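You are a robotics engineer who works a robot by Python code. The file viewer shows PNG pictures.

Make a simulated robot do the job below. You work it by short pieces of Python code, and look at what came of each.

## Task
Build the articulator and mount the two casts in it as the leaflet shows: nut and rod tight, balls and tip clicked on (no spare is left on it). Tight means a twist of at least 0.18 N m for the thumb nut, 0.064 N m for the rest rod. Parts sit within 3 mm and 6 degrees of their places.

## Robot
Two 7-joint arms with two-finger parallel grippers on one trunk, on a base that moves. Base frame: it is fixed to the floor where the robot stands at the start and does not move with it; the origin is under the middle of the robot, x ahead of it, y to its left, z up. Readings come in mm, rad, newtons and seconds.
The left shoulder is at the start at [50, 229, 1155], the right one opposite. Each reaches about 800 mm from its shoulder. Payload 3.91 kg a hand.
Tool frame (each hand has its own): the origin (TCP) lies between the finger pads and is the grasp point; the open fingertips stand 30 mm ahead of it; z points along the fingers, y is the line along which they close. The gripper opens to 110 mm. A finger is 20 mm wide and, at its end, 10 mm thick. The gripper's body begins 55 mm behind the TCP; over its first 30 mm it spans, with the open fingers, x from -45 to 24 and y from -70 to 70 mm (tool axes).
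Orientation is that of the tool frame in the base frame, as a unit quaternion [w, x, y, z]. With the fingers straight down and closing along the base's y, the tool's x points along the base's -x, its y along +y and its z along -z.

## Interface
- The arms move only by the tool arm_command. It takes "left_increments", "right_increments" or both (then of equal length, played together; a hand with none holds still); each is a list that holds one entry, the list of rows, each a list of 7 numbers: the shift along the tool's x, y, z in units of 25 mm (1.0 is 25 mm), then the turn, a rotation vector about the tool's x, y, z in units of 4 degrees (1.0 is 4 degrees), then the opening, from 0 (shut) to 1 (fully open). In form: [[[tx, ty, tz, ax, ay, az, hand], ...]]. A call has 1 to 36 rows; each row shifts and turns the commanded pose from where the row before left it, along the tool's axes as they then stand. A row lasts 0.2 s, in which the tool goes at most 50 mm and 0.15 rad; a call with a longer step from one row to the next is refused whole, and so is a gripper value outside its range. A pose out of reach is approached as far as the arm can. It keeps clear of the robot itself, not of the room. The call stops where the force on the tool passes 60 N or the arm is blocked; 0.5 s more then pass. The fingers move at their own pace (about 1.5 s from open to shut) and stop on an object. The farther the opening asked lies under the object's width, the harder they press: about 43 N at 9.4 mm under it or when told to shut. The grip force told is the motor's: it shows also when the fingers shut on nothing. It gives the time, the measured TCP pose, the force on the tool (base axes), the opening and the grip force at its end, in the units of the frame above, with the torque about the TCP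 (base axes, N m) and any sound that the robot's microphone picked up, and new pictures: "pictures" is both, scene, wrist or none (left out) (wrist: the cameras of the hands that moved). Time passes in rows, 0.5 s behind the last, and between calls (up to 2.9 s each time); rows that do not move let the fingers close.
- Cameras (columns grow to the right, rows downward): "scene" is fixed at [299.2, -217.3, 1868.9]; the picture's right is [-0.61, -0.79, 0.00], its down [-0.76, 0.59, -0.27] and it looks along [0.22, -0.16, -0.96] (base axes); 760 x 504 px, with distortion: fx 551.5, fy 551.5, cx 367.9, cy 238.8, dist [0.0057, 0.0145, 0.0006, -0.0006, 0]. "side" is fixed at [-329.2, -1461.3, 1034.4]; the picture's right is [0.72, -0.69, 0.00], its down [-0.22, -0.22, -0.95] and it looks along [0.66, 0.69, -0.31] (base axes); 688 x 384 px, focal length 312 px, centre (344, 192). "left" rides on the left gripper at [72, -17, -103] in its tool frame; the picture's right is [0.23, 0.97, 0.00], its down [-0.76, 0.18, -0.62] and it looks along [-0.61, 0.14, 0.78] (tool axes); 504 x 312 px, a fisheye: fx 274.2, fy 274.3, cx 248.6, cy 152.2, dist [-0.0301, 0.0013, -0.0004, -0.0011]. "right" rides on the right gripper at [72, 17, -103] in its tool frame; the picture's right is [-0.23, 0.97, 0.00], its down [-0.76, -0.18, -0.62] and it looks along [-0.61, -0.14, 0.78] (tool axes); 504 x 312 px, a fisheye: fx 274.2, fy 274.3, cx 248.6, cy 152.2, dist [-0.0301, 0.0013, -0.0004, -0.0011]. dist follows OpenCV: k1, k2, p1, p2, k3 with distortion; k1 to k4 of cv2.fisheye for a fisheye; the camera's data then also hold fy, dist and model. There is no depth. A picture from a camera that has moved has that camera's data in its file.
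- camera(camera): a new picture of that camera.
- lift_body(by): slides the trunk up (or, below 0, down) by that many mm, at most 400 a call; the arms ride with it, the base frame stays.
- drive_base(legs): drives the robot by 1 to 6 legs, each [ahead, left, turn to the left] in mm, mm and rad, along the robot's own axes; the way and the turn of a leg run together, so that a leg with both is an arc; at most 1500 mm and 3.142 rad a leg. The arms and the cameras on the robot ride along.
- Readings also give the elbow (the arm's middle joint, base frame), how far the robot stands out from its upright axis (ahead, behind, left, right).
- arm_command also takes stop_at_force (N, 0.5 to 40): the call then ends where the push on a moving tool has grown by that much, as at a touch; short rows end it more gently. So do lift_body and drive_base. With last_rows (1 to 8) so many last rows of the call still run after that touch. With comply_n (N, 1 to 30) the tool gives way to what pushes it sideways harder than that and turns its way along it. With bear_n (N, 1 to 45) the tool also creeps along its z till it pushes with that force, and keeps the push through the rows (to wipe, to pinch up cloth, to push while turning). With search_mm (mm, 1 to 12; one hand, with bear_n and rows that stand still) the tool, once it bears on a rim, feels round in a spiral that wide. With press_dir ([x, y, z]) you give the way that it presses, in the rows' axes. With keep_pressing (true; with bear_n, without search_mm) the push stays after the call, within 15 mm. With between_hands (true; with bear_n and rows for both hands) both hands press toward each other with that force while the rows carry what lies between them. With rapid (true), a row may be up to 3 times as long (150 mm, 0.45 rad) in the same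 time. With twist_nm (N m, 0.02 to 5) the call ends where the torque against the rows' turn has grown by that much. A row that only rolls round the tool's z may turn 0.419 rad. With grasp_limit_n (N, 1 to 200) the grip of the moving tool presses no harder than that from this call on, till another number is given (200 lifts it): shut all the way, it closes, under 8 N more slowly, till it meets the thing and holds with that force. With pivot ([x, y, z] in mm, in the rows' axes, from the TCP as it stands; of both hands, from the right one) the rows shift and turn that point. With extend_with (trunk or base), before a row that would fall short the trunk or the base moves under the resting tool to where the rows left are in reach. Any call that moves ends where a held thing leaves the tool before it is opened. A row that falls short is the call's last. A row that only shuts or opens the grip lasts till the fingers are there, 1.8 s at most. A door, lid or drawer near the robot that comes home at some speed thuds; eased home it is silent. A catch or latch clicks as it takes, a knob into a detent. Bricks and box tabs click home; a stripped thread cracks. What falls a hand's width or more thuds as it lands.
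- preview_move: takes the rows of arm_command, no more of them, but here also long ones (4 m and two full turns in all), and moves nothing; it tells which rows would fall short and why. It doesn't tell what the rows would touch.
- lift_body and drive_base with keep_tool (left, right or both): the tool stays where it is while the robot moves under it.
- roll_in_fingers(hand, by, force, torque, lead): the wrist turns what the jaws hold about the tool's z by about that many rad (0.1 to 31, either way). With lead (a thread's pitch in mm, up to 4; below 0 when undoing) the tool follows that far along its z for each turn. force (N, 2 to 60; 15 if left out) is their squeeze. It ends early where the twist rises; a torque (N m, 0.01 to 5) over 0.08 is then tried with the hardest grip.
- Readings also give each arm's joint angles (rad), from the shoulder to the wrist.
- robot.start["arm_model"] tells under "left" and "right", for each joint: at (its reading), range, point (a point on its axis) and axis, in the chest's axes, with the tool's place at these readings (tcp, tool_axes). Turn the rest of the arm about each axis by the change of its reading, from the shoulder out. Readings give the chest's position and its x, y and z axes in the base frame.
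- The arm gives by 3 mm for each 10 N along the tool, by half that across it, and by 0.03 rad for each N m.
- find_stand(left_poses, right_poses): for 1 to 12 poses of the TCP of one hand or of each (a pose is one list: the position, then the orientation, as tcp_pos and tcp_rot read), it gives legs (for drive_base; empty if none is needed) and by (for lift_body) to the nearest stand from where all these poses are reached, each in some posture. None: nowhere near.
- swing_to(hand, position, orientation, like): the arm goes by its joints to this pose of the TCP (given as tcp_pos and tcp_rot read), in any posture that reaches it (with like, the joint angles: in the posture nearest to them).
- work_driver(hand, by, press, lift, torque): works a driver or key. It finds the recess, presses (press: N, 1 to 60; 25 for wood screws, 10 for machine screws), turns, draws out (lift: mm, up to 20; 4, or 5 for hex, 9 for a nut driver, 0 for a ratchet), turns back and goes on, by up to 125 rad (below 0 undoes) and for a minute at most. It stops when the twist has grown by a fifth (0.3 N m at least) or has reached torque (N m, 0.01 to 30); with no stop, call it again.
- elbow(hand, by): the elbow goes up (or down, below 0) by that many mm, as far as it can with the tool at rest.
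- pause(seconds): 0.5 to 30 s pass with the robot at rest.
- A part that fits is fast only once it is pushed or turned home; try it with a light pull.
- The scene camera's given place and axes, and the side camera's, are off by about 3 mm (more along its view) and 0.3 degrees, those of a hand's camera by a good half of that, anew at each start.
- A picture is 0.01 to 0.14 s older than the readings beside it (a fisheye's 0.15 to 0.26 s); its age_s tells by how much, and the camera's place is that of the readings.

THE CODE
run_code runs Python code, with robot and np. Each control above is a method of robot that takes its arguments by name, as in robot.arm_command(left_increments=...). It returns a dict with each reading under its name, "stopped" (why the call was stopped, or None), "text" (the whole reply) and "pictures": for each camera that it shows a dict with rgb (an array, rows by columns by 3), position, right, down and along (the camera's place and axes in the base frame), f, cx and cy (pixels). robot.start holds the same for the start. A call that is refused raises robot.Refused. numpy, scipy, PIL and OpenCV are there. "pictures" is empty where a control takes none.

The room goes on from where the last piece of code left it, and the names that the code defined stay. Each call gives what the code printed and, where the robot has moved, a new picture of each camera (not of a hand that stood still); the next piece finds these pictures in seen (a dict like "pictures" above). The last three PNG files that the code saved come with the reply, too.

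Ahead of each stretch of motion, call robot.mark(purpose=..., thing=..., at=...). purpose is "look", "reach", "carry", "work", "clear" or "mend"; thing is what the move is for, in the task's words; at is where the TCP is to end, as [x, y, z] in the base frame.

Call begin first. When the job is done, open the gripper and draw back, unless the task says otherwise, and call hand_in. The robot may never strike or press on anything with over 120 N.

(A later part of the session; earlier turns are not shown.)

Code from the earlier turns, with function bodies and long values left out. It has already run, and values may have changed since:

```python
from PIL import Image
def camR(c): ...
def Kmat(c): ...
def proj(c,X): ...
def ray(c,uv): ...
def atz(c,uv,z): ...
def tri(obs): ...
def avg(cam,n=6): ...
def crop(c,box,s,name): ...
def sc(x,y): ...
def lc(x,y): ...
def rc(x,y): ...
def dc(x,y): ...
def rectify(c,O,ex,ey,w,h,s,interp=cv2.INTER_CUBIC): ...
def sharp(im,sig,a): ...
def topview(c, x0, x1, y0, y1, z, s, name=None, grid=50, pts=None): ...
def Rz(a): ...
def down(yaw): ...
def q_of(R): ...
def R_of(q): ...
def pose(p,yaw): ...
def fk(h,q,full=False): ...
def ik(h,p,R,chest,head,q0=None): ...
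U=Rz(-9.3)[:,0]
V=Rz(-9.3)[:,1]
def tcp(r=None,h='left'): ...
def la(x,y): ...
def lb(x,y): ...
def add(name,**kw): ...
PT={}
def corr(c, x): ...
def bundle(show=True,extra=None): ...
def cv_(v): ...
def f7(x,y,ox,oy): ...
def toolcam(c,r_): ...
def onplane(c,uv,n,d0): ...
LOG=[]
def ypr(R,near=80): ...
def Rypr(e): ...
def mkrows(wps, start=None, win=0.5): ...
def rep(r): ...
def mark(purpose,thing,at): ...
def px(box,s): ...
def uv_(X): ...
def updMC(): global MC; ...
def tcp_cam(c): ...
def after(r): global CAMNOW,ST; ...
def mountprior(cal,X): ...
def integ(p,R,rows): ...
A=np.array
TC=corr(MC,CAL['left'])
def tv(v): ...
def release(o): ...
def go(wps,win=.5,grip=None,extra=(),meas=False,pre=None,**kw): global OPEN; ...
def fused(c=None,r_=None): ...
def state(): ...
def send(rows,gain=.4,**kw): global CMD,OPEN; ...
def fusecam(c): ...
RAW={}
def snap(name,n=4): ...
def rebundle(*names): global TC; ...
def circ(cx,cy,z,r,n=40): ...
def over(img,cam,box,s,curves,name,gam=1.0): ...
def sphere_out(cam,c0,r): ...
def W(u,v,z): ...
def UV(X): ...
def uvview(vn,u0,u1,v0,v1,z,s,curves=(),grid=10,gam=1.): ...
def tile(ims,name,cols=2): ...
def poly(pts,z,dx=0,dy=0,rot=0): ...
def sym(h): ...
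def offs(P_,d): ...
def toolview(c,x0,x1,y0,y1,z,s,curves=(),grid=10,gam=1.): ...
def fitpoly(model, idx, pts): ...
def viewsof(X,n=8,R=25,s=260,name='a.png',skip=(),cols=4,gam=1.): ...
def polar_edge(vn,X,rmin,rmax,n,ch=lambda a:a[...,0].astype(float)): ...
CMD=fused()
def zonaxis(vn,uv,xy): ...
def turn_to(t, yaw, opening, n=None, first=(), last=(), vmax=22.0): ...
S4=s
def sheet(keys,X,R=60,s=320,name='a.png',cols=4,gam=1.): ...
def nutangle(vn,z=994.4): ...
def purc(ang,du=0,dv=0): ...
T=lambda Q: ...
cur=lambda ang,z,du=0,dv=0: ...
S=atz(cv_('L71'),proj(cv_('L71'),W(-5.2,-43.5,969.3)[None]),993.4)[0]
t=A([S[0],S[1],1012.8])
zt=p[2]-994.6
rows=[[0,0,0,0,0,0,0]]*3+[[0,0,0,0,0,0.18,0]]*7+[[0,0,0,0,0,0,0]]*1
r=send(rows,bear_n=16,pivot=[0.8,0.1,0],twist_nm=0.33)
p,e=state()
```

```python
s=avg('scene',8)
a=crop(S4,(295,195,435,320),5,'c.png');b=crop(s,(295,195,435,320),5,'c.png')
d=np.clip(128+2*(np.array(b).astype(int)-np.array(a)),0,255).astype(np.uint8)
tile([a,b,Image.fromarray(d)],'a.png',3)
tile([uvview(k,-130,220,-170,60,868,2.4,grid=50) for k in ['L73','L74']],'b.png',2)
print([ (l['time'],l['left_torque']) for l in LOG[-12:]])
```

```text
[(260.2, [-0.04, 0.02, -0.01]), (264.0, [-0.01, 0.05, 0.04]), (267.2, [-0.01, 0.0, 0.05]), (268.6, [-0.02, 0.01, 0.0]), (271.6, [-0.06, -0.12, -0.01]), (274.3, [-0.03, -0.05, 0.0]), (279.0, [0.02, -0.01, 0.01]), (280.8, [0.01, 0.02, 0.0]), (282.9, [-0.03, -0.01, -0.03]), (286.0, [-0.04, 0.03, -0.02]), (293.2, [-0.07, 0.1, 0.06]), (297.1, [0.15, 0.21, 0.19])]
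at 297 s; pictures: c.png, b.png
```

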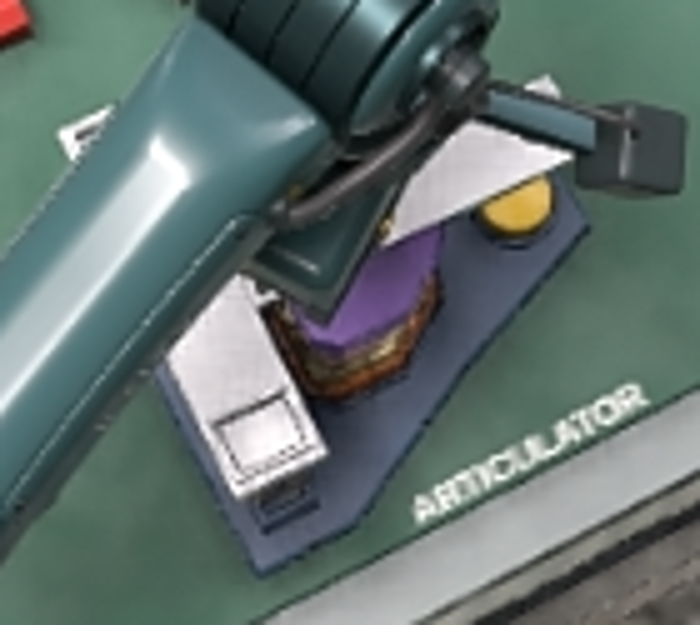

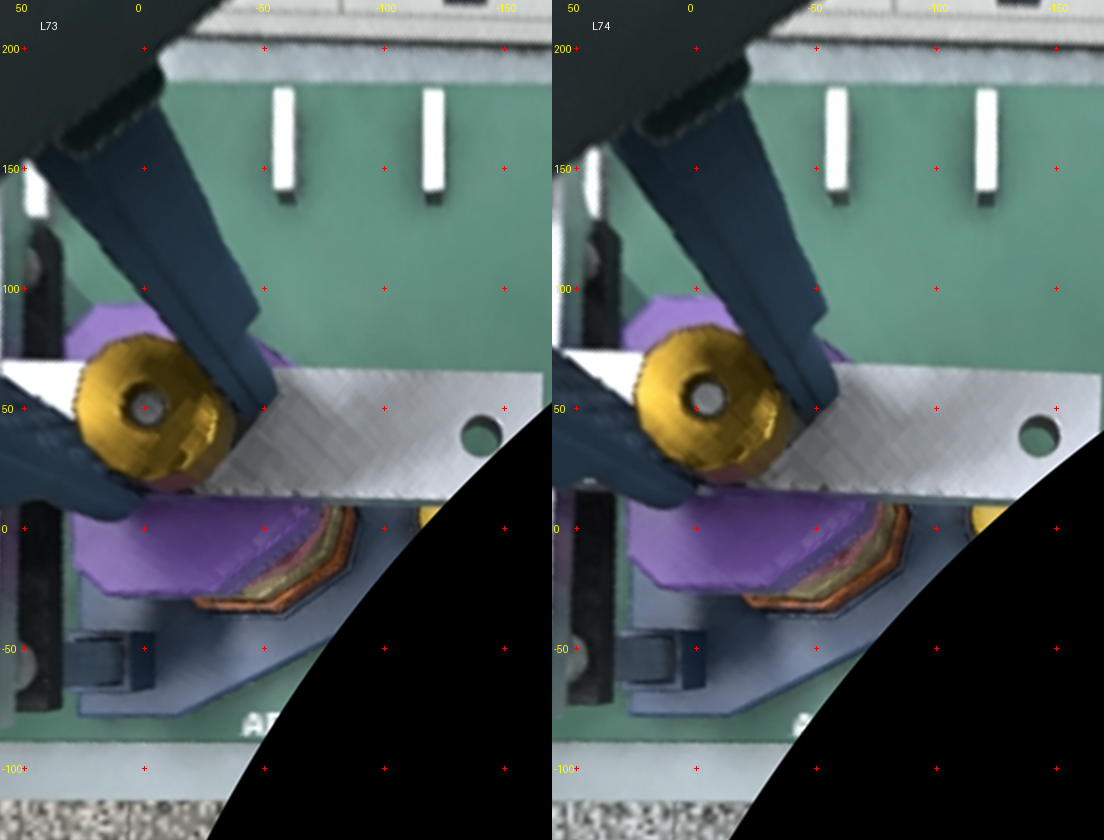

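```python
rows=[[0,0,0,0,0,0.3,0]]*8+[[0,0,0,0,0,0,0]]*1
r=send(rows,bear_n=20,pivot=[0.8,0.1,0],twist_nm=0.15)
print(r['text'][:300])
snap('L75');p,e=state()
uvview('L75',-50,50,-110,-10,969.3,9,grid=20,curves=[purc(0.5,0.2,-0.7)]).save('b.png')
tile([nutangle(k) for k in ['L74','L75']],'a.png',2)
```

```text
t 299.5 stop stopped in row 5 (left hand): the torque grew by the amount asked; the commanded pose is now the measured one pos [ 505.3 -369.1 1011. ] ypr [19.34 -0.28 -0.4 ] F [-1.5, 0.9, 2.1] T [-0.03, 0.13, 0.04] open 26.9 grip 43.3 q [ 1.46  0.84 -1.24  1.95 -1.55  1.82 -1.43]
   >> ["left joints allow a turn about the tool's z of: [1.571, -4.363]", 'stopped in row 5 (left hand): the torque grew by the amount asked; the commanded pose is now the measured one']
   by cam [ 503.62 -369.27 1011.42] [19.43 -0.25 -0.41]
time: 299.5
left_tcp_pos: [505.3, -369.1, 1011.0]
left_tcp_rot: [0.003, -0.168, 0.986, -0.003]
left_ft_force: [-1.5, 0.9, 2.1]
left_torque: [-0.03, 0.13, 0.04]
left_opening: 26.9
left_grasp_force: 43.3
left_joint angles: [1.464, 0.841, -1.241, 1.951, -1.548, 1.824, -1.433]
left_elbow: [425.7, -92.8,
at 299 s; pictures: scene, left, side, b.png, a.png
```

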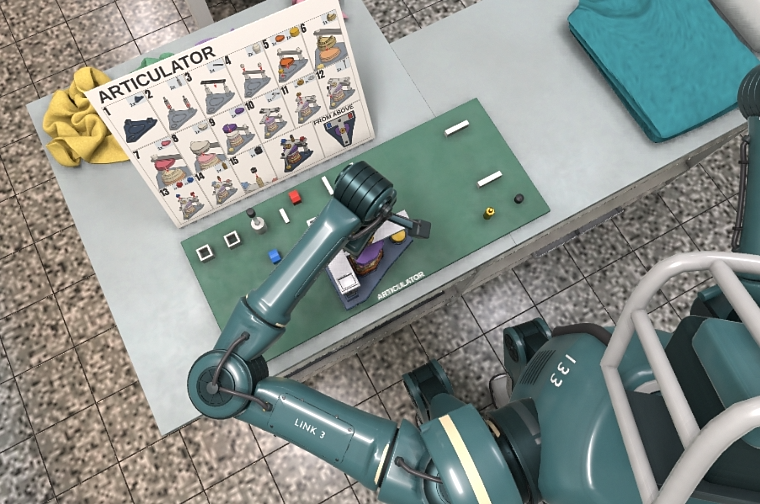

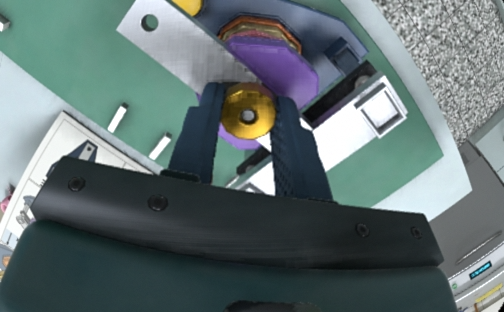

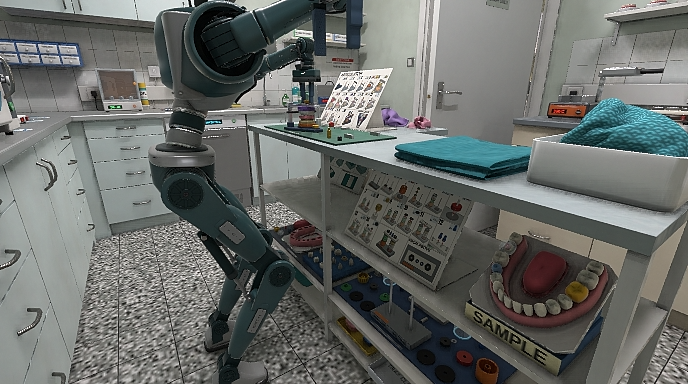

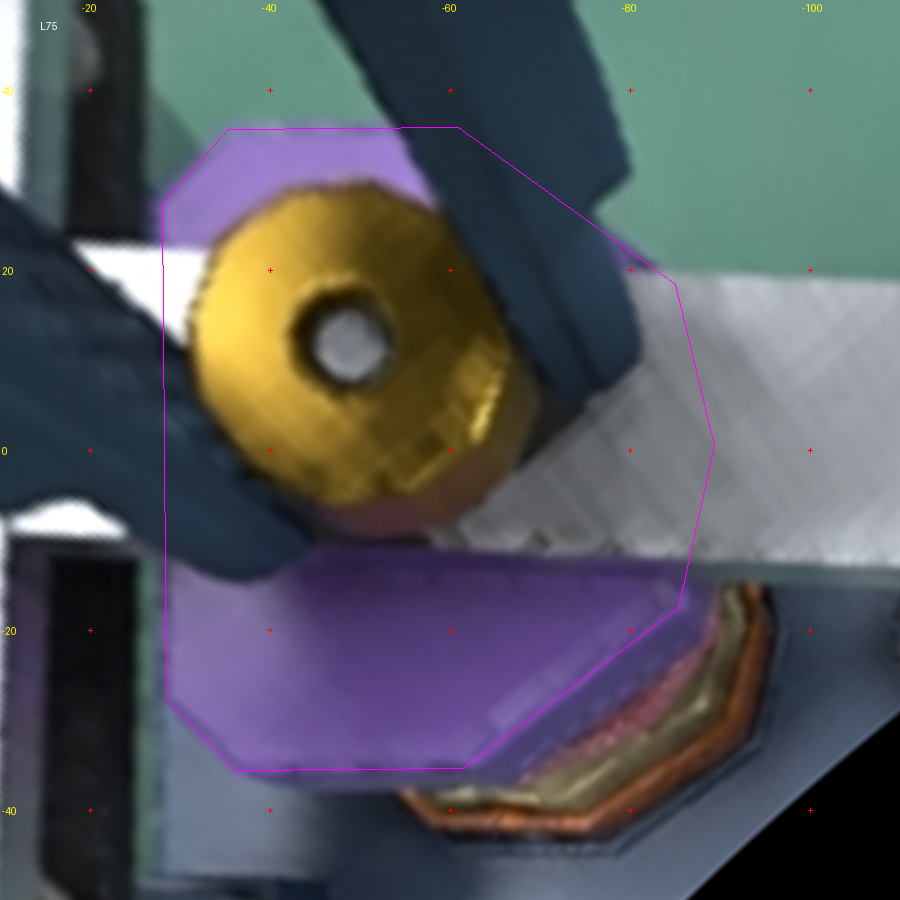

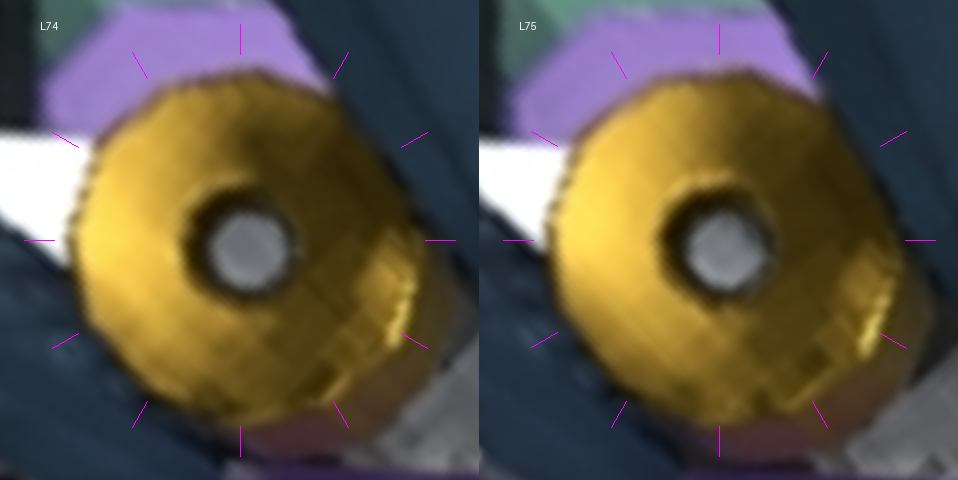

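```python
rows=[[0,0,0,0,0,-0.14,0]]*5+[[0,0,0,0,0,0,0]]*2
r=send(rows,pivot=[0.8,0.1,0],twist_nm=0.13)
snap('L76');p,e=state()
tile([uvview(k,-80,80,-150,30,978.3,4,grid=20) for k in ['L75','L76']],'a.png',2)
uvview('L76',-50,50,-110,-10,969.3,9,grid=20,curves=[purc(2.5,0.2,-0.7)]).save('b.png')
```

```text
t 301.1 stop None pos [ 505.6 -369.1 1011. ] ypr [22.26 -0.27 -0.4 ] F [-0.1, 0.1, 2.9] T [-0.07, -0.06, -0.03] open 26.9 grip 42.9 q [ 1.54  0.85 -1.32  1.95 -1.51  1.78 -1.39]
   >> ['left_mean force: [-1.42, 0.5, 2.94]', "left joints allow a turn about the tool's z of: [1.571, -4.363]"]
   by cam [ 505.1  -369.52 1010.91] [22.19 -0.33 -0.41]
   meas-cmd [ 1.48 -0.25 -0.52] [-0.04 -0.09  0.01]
at 301 s; pictures: scene, side, a.png, b.png
```

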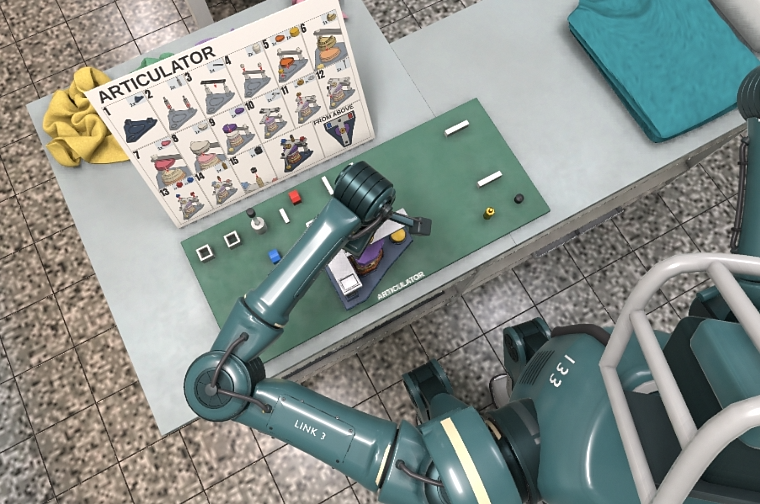

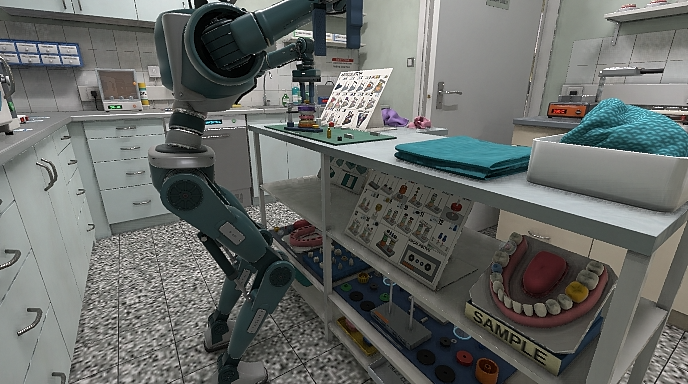

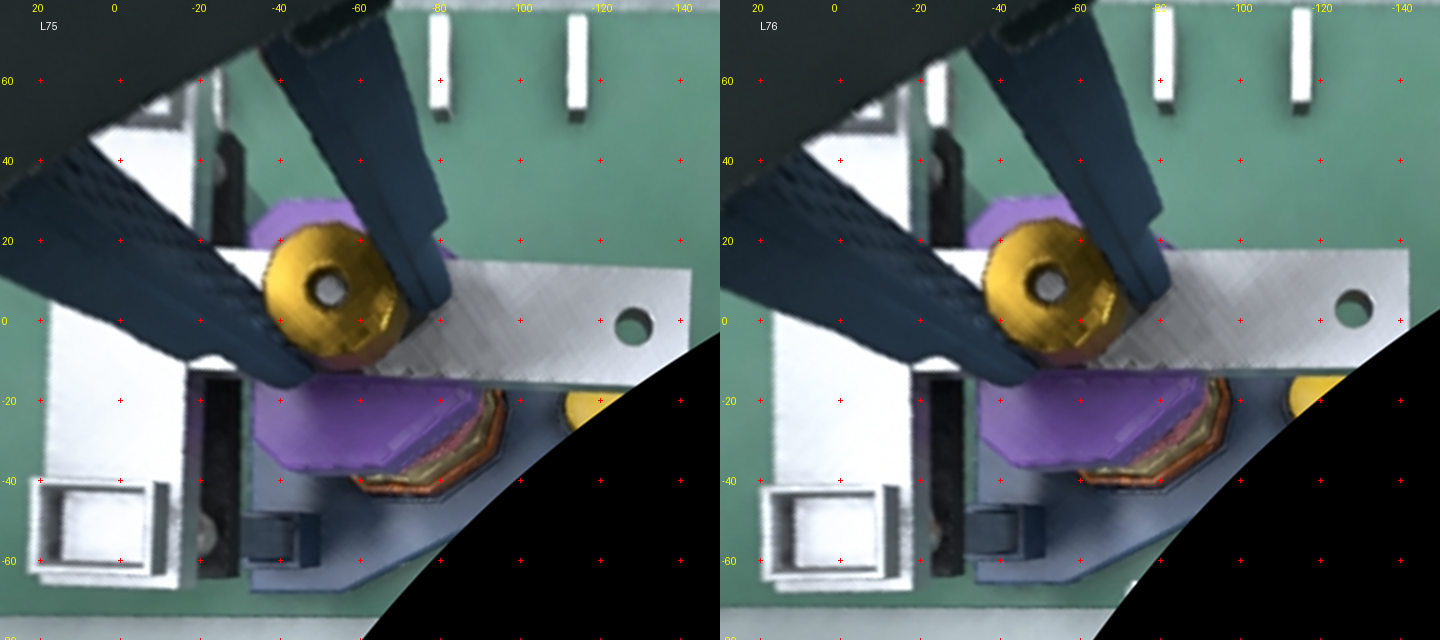

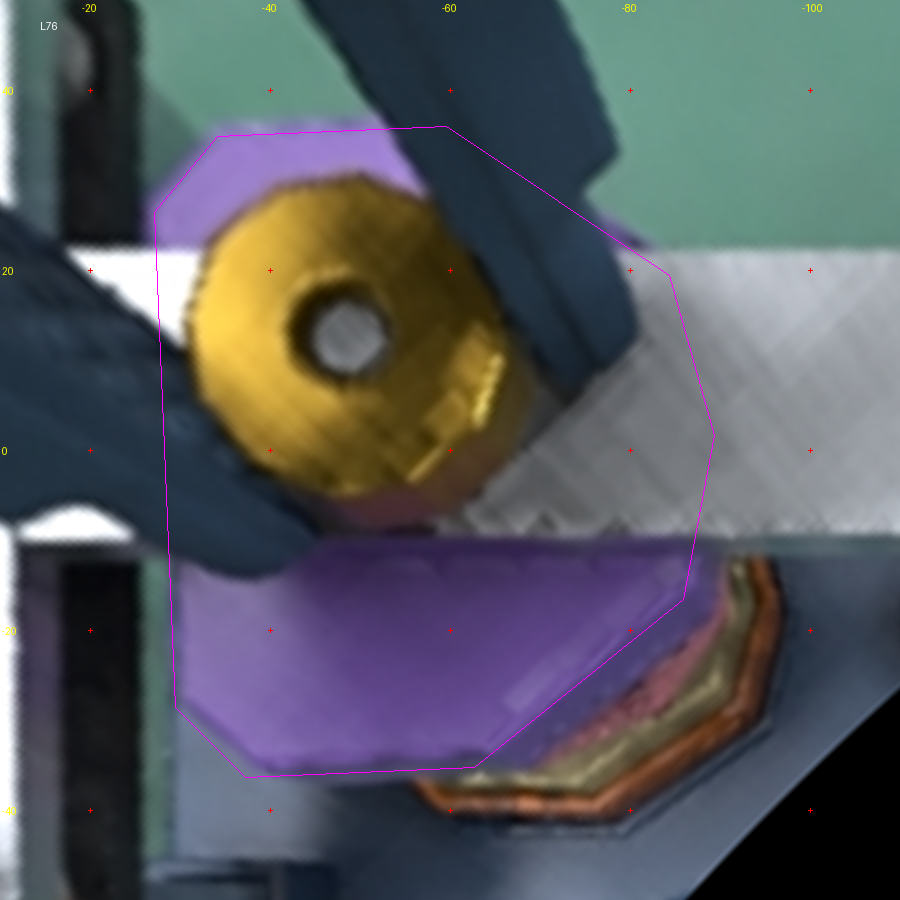

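```python
tile([uvview('L76',-85,-25,-90,30,881.6,7,grid=10),uvview('L55',-85,-25,-90,30,881.6,7,grid=10),uvview('L76',-30,30,-145,-25,978.6,7,grid=10),uvview('L61',-30,30,-145,-25,978.6,7,grid=10)],'a.png',2)
tile([uvview('L55',25,85,-90,30,881.6,7,grid=10),uvview('L72',25,85,-90,30,881.6,7,grid=10),uvview('L55',-30,30,-145,-25,978.6,7,grid=10),uvview('L69',-30,30,-145,-25,978.6,7,grid=10)],'b.png',2)
```

```text
at 301 s; pictures: a.png, b.png
```

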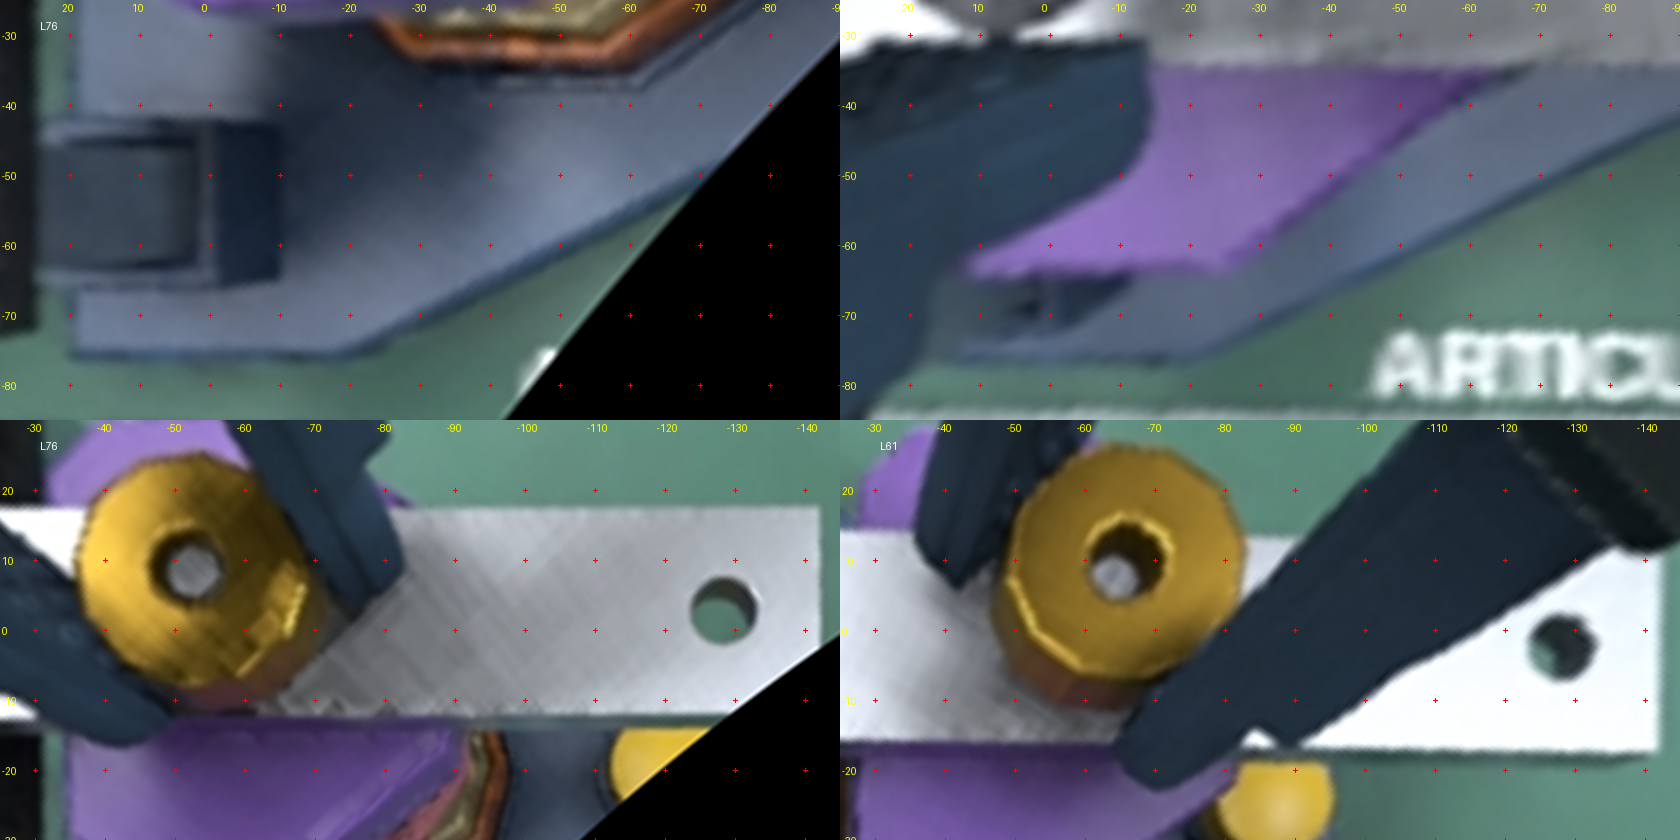

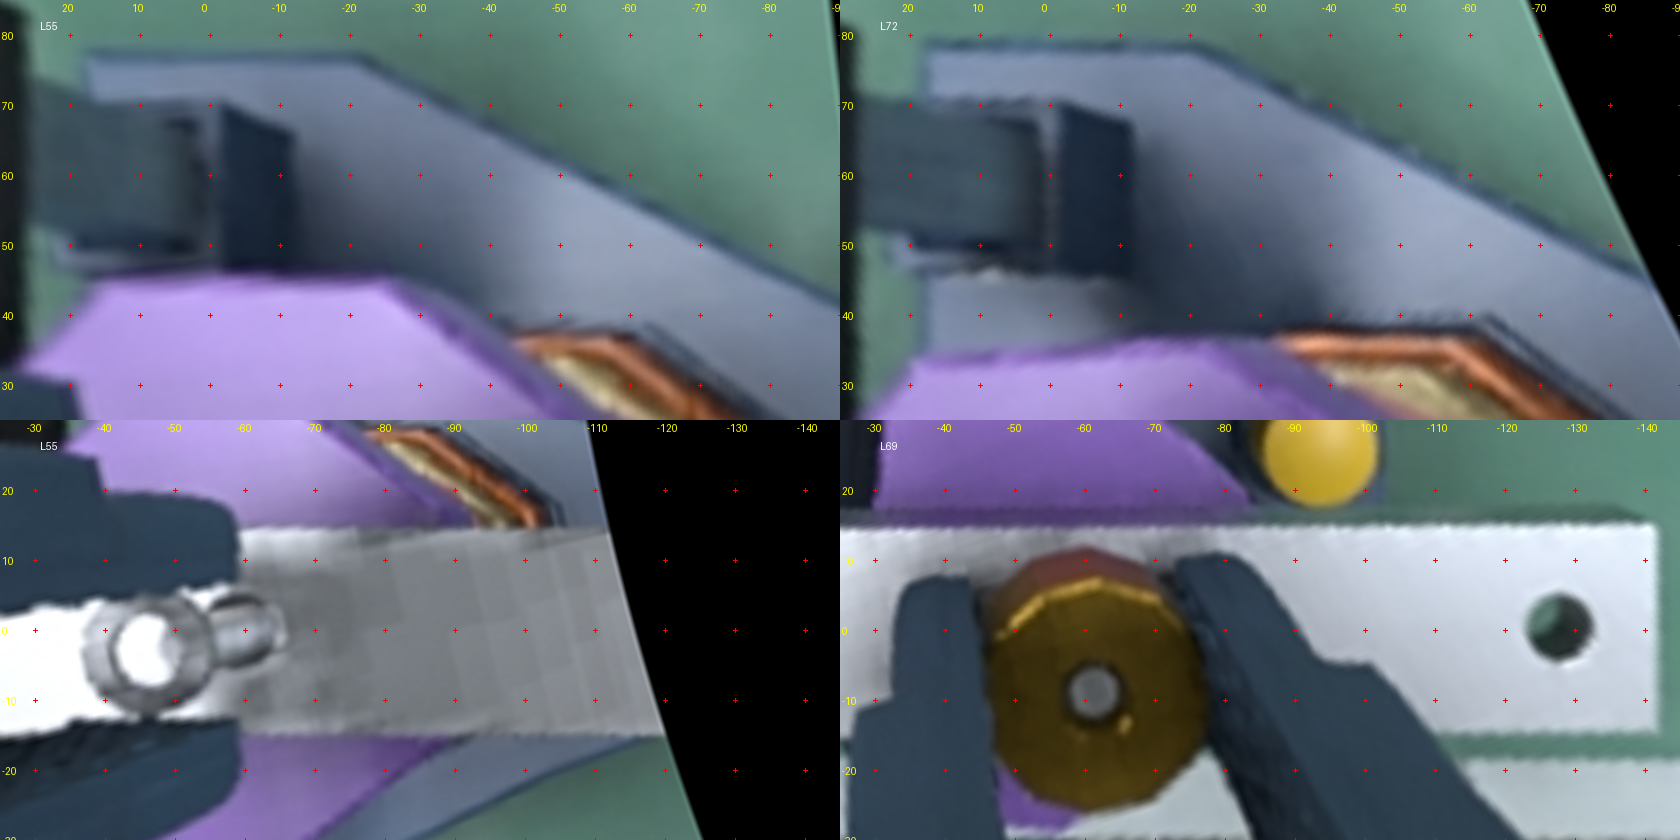

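```python
p,e=state()
d=CMD[1].T@(-2.0*U+A([0,0,0.6]))
r=send([[float(d[0])/50,float(d[1])/50,float(d[2])/50,0,0,0,0]]*2+[[0,0,0,0,0,0,0]]+[release(38)])
snap('L77')
uvview('L77',-80,80,-150,30,978.6,5,grid=20).save('b.png')
p,e=state()
t=PT['pinTop'].copy();print(t,UV(t),PT['pinHold']);t[2]=986.5
mark('reach','incisal pin',t)
r=go([(p+[0,0,24],24,70,38),(W(40,-15,1046),32,170,30),(t+[0,0,42]-12*U-12*V,45,190),(t+[0,0,22],45,100),(t,45,50)],meas=True)
snap('L78');p,e=state();zt=p[2]-968.7
over(RAW['L78'],TC,(190,20,310,150),7,[circ(0,0,zt,7),circ(0,0,zt+18,7),circ(0,0,p[2]-904.6,12),circ(0,0,p[2]-904.6,3.5)],'a.png',gam=.7)
```

```text
t 302.2 stop None pos [ 502.1 -369.9 1011. ] ypr [22.38 -0.59 -0.58] F [-0.1, 0.6, -0.4] T [0.03, -0.01, -0.02] open 37.9 grip 0.0 q [ 1.54  0.86 -1.32  1.96 -1.52  1.78 -1.38]
   >> ['left_mean force: [0.71, 0.57, 1.18]', "left joints allow a turn about the tool's z of: [1.571, -4.363]"]
   by cam [ 501.83 -369.77 1010.88] [22.35 -0.58 -0.54]
   meas-cmd [-0.41 -0.73 -0.94] [ 0.14 -0.3  -0.13]
[ 663.28087206 -246.33176548  968.21189932] [[138.43258019  88.90810174 968.21189932]] [ 662.66380051 -246.39344634  903.48755641]
t 305.1 stop None pos [ 664.7 -246.9  987.3] ypr [44.77 -0.19  0.17] F [0.1, 1.1, -0.5] T [-0.03, 0.01, 0.0] open 29.9 grip 0.0 q [ 1.52  0.88 -1.36  1.3  -1.65  1.73 -1.69]
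   >> ["left joints allow a turn about the tool's z of: [1.222, -4.712]"]
   by cam [ 664.74 -246.72  987.06] [44.74 -0.16  0.18]
   meas-cmd [ 1.12 -0.59  0.55] [-0.18 -0.3   0.04]
at 305 s; pictures: scene, left, side, b.png, a.png
```

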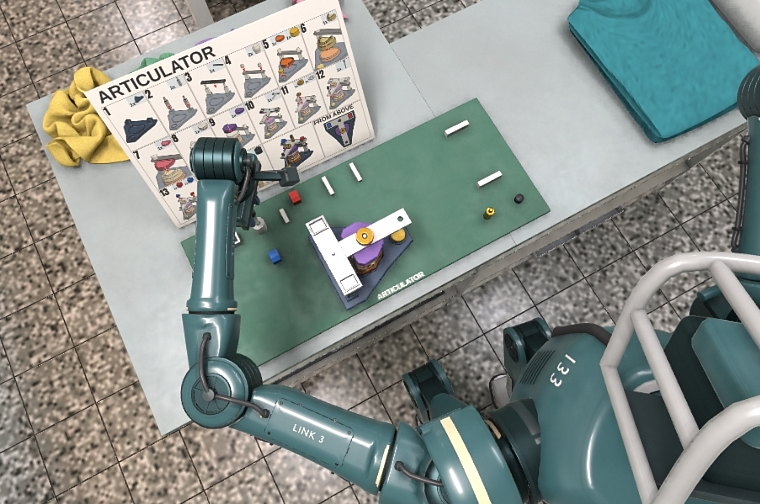

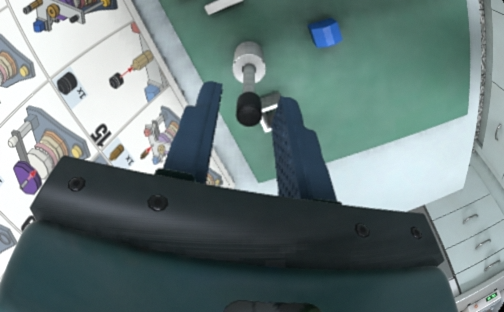

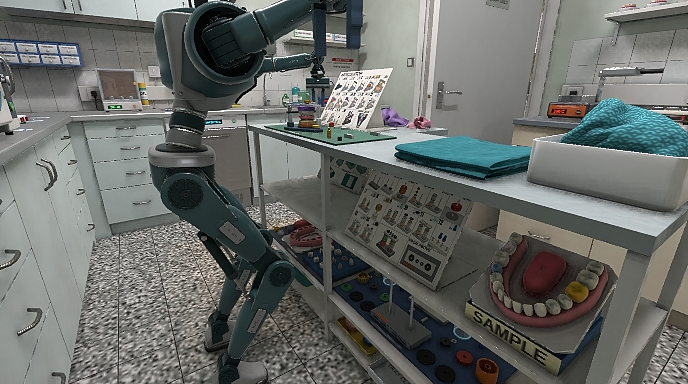

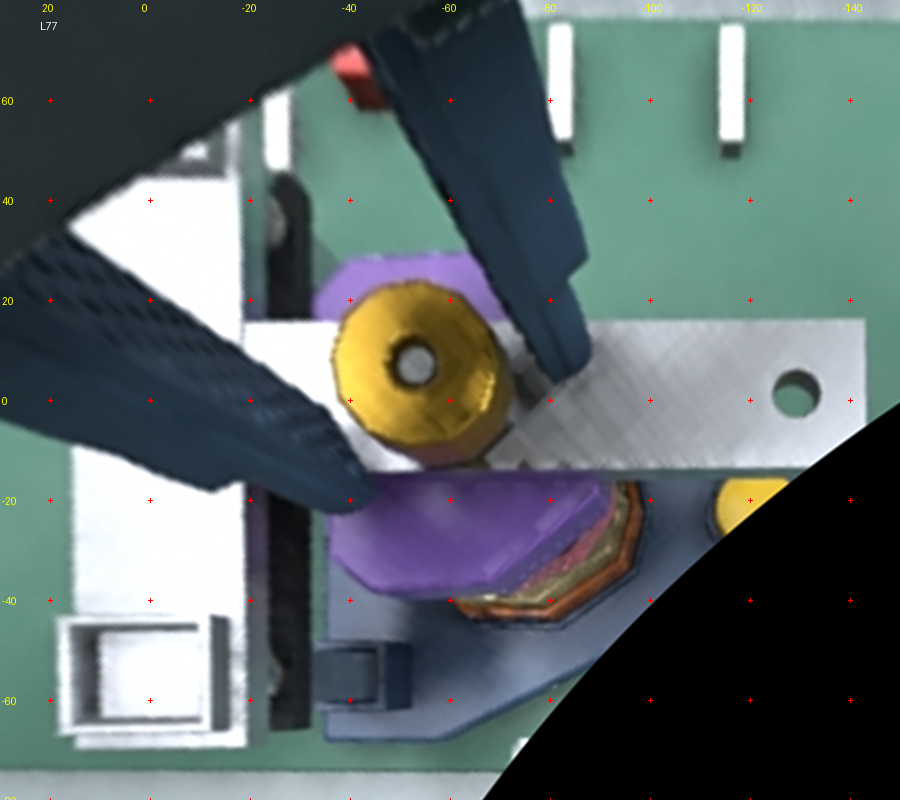

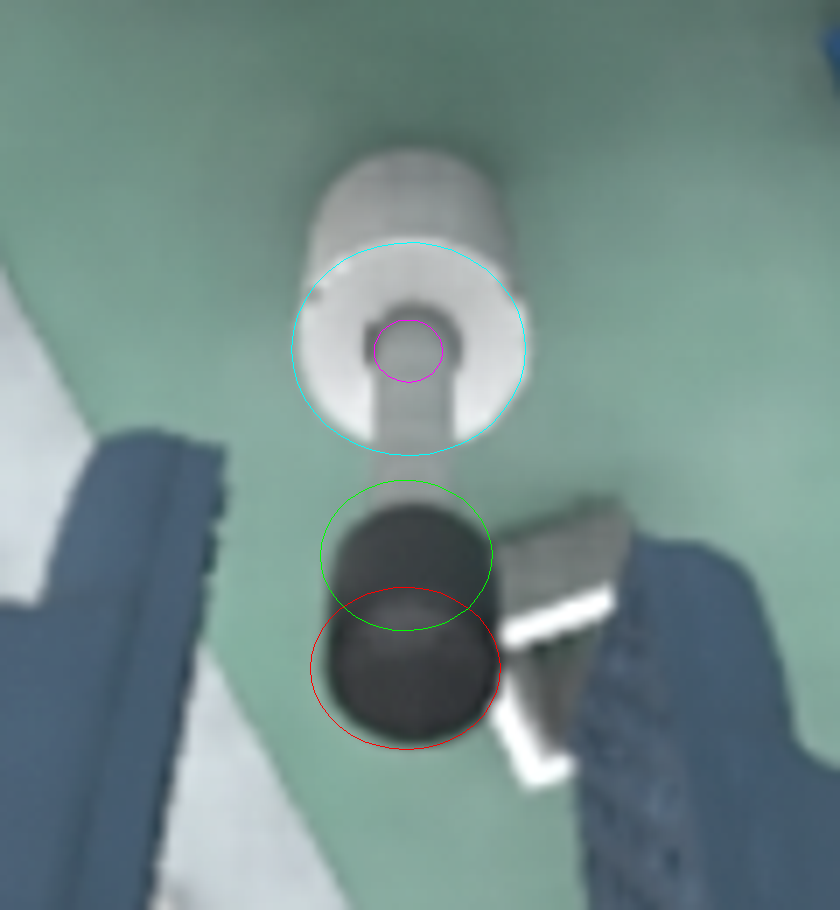

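```python
r=send([release(0)],grasp_limit_n=30)
snap('L79');assert 9<r['left_opening']<15
p,e=state();ZP=p[2]-867.1
over(RAW['L79'],TC,(190,20,310,150),7,[circ(0,0,p[2]-968.2,6.5),circ(0,0,p[2]-954.2,6.5),circ(0,0,p[2]-904,12),circ(0,0,p[2]-904,4)],'a.png',gam=.7)
t=W(0.8,-128.8,978.6+ZP+5)
mark('carry','incisal pin',[t[0],t[1],896+ZP])
r=go([(p+[0,0,50],45,70),(W(120,40,1105),45,170),(W(75,-50,1122),45,190),(t+[0,0,14],45,160),(t,45,45)],meas=True)
snap('L80');p,e=state()
crop(RAW['L80'],(200,10,300,130),8,'b.png')
```

```text
t 306.3 stop None pos [ 664.7 -246.7  987.2] ypr [44.77 -0.15  0.06] F [-0.3, 0.3, 0.6] T [-0.03, -0.02, 0.01] open 12.5 grip 27.5 q [ 1.52  0.88 -1.36  1.3  -1.65  1.73 -1.69]
   >> ['left_mean force: [-0.07, 0.32, 0.06]', "left joints allow a turn about the tool's z of: [1.222, -4.712]"]
   by cam [ 664.74 -246.58  986.96] [44.75 -0.15  0.13]
   meas-cmd [ 0.67 -0.21  0.23] [-0.1  -0.17 -0.03]
t 310.0 stop None pos [ 494.1 -439.7 1105.7] ypr [45.28  0.17  0.19] F [0.8, 0.4, -0.6] T [0.0, -0.01, 0.01] open 12.5 grip 27.2 q [ 1.95  0.62 -1.55  1.75 -1.22  1.74 -0.91]
   >> ["left joints allow a turn about the tool's z of: [2.094, -4.363]"]
   by cam [ 493.23 -439.08 1104.76] [45.31  0.21  0.13]
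   meas-cmd [ 1.   -0.22  1.  ] [0.25 0.11 0.12]
at 310 s; pictures: scene, left, side, a.png, b.png
```

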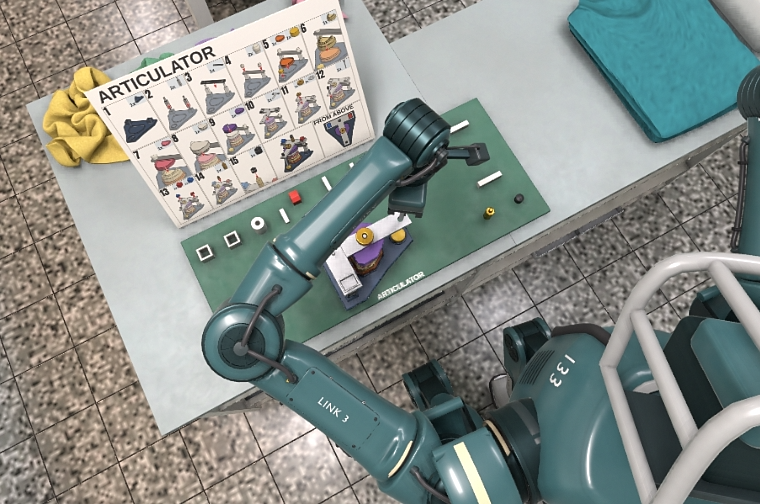

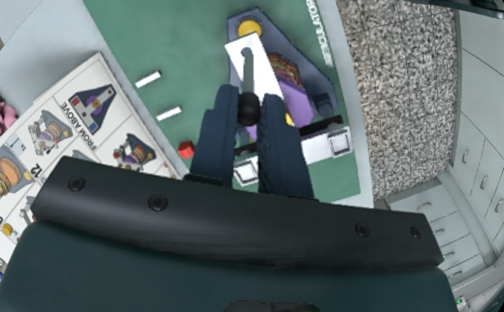

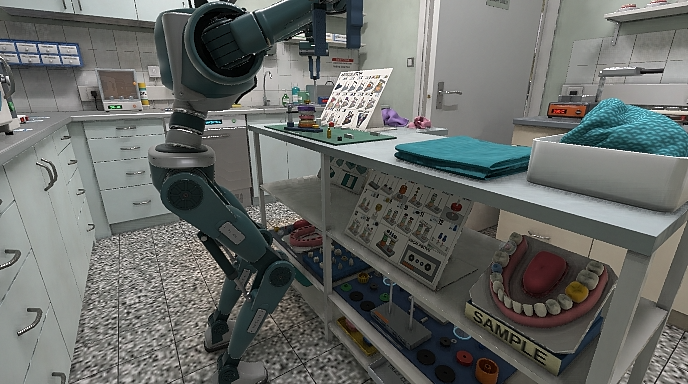

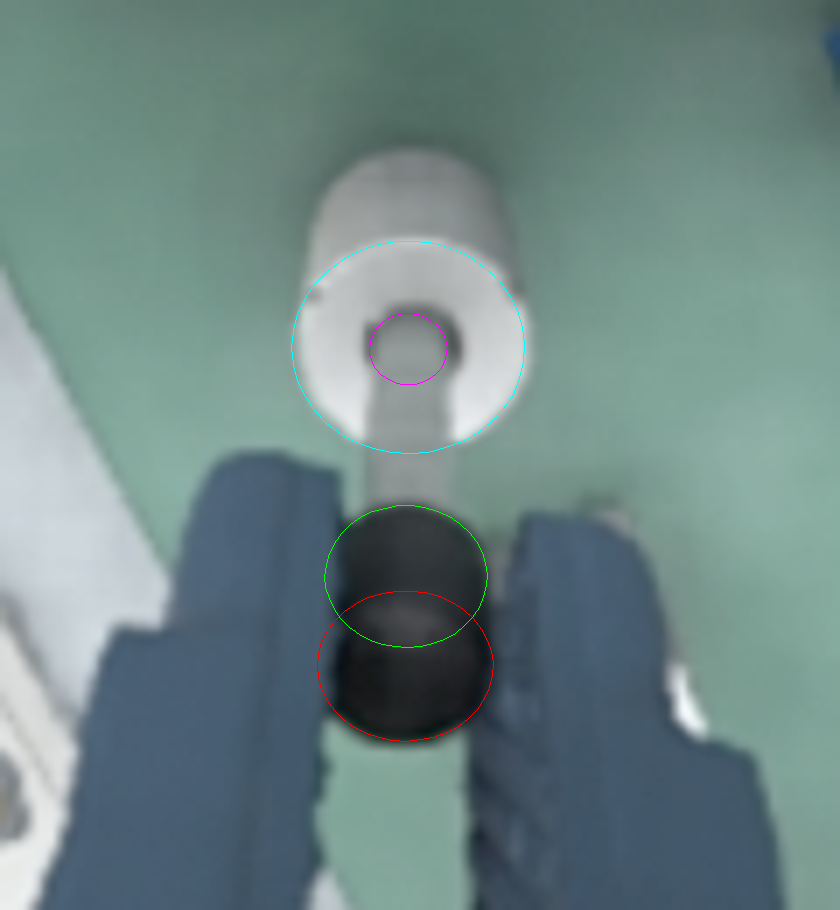

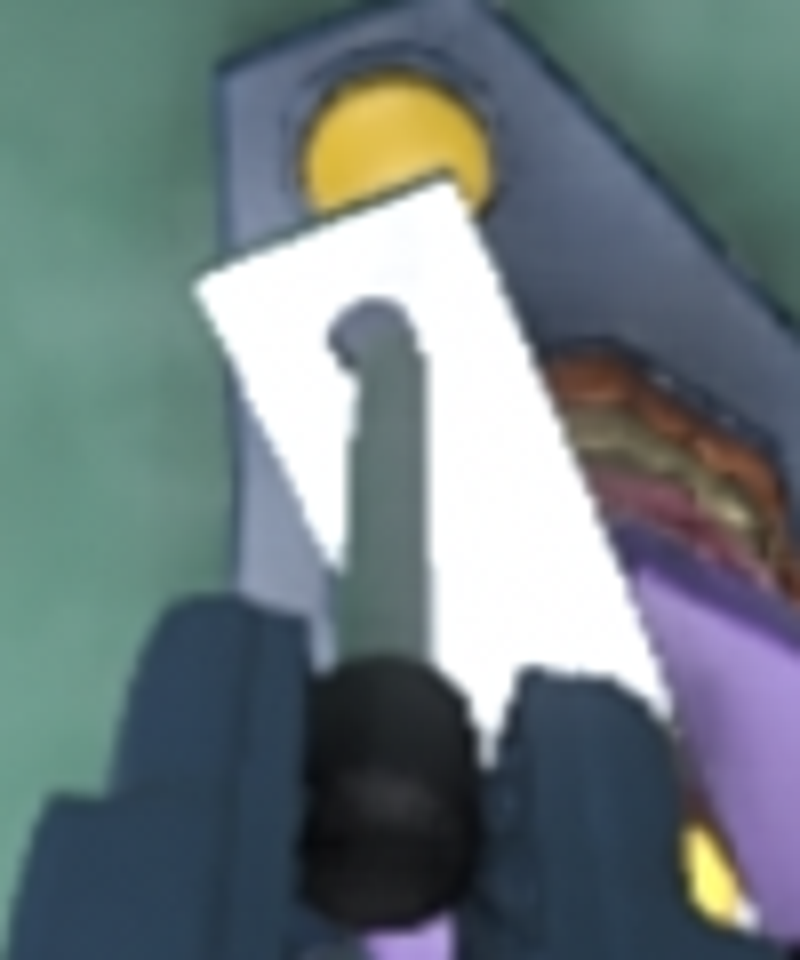

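```python
p,e=state();R_=Rypr(e);c=RAW['L80']
box=(232,38,264,80);P=px((200,10),8)
H=atz(cv_('L80'),A([P(373,337)]),978.6)[0];print('hole',UV(H),T(H),'ZP',ZP)
h=T(H)
over(c,TC,box,22,[circ(h[0],h[1],h[2],4.8),circ(0.3,0.1,ZP-4,4),circ(0.3,0.1,83,4),circ(h[0],h[1],ZP-4,4)],'a.png')
crop(c,box,22,'b.png')
s=avg('scene',10);crop(s,(385,195,420,230),22,'c.png')
```

```text
hole [[   2.76732249 -129.476668    978.6       ]] [ -0.48706681  -1.50946862 126.15627288] ZP 119.85919837787367
at 310 s; pictures: a.png, b.png, c.png
```

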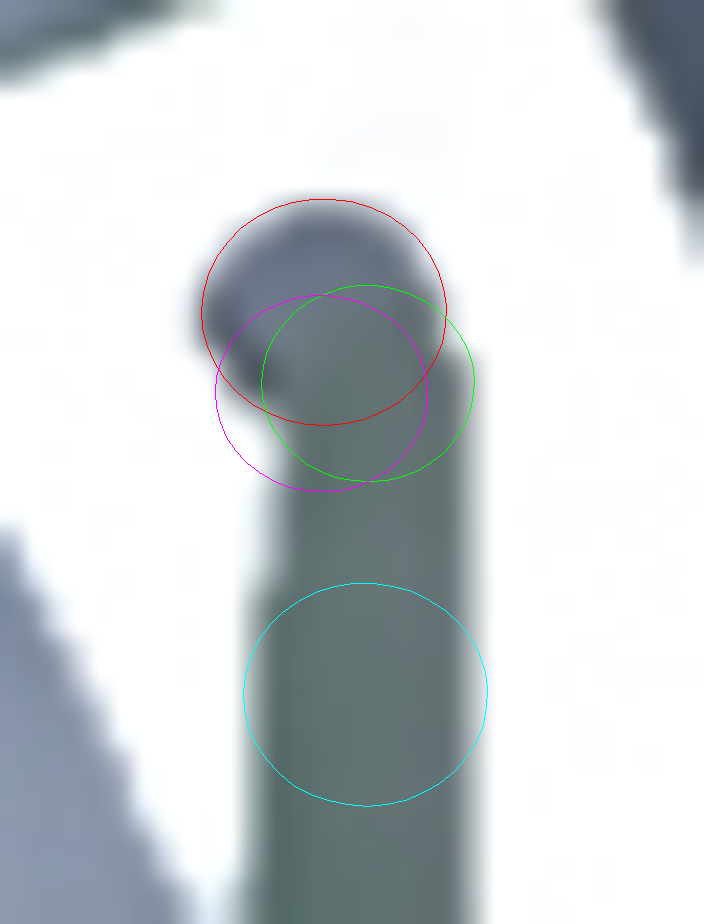

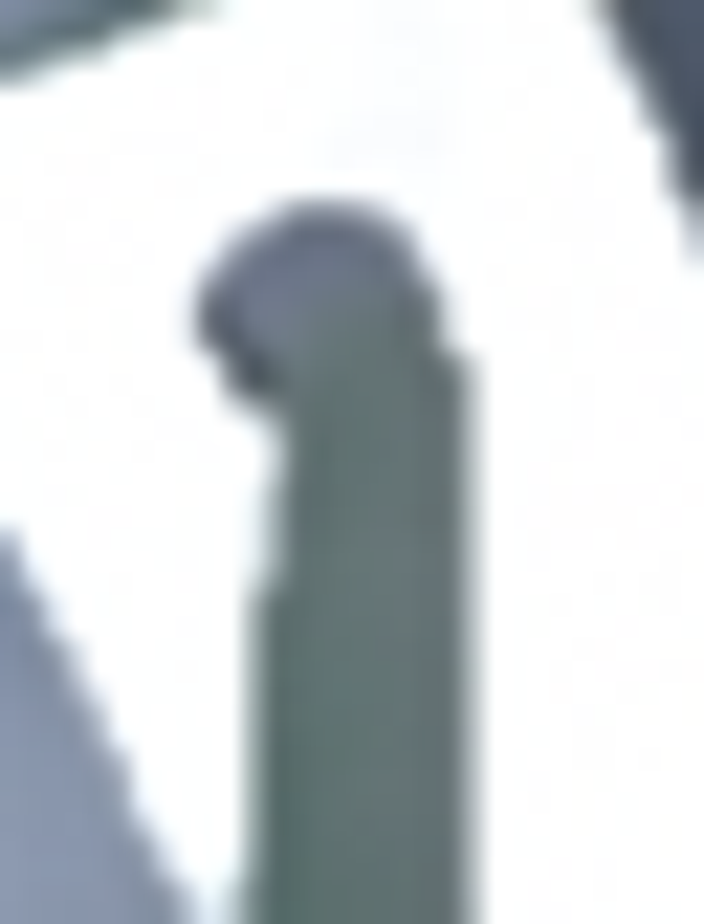

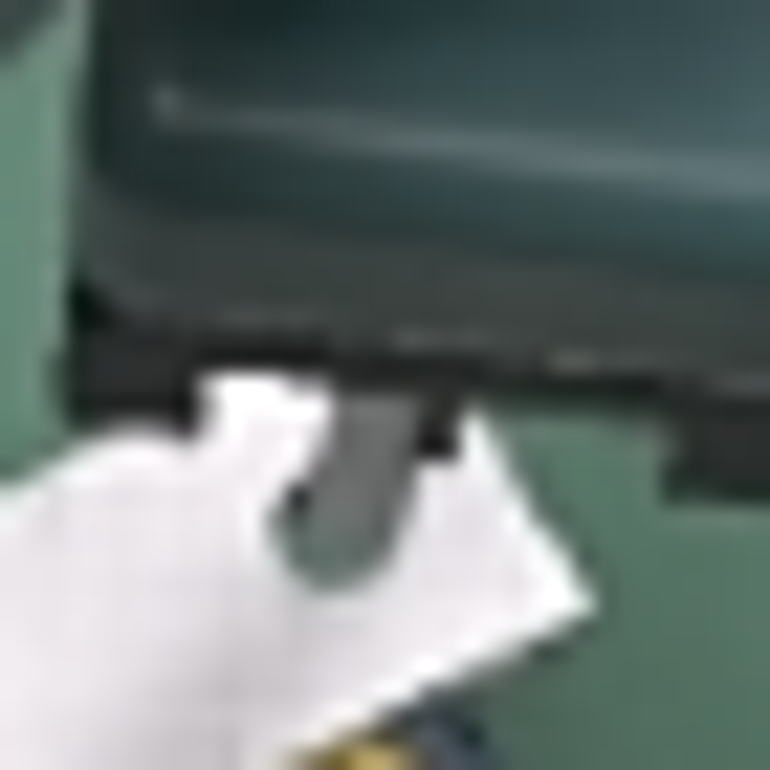

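```python
p,e=state()
t=p+tv([-0.8,-1.8,0])
r=go([(np.r_[t[:2],1102.5],(45.3,e[1],e[2]),9),(np.r_[t[:2],1090],(45.3,e[1],e[2]),13),(np.r_[t[:2],1019],45.3,25),(np.r_[t[:2],1009],45.3,9)],meas=True,stop_at_force=3.5,win=.3)
snap('L81');p,e=state()
crop(RAW['L81'],(190,0,310,140),7,'b.png')
```

```text
t 315.6 stop stopped in row 25 (left hand): the force on the tool changed by as much as was asked; the commanded pose now lies on the row's line, as far along as the tool got pos [ 493.8 -439.1 1016. ] ypr [45.28  0.17  0.19] F [0.0, -0.9, 0.9] T [-0.03, -0.01, -0.01] open 12.5 grip 27.8 q [ 1.81  0.65 -1.65  1.85 -1.36  1.58 -0.88]
   >> ["left joints allow a turn about the tool's z of: [2.094, -4.189]", "stopped in row 25 (left hand): the force on the tool changed by as much as was asked; the commanded pose now lies on the row's line, as far along as the tool got"]
   by cam [ 493.58 -439.27 1015.79] [45.27  0.17  0.07]
at 316 s; pictures: scene, left, side, b.png
```

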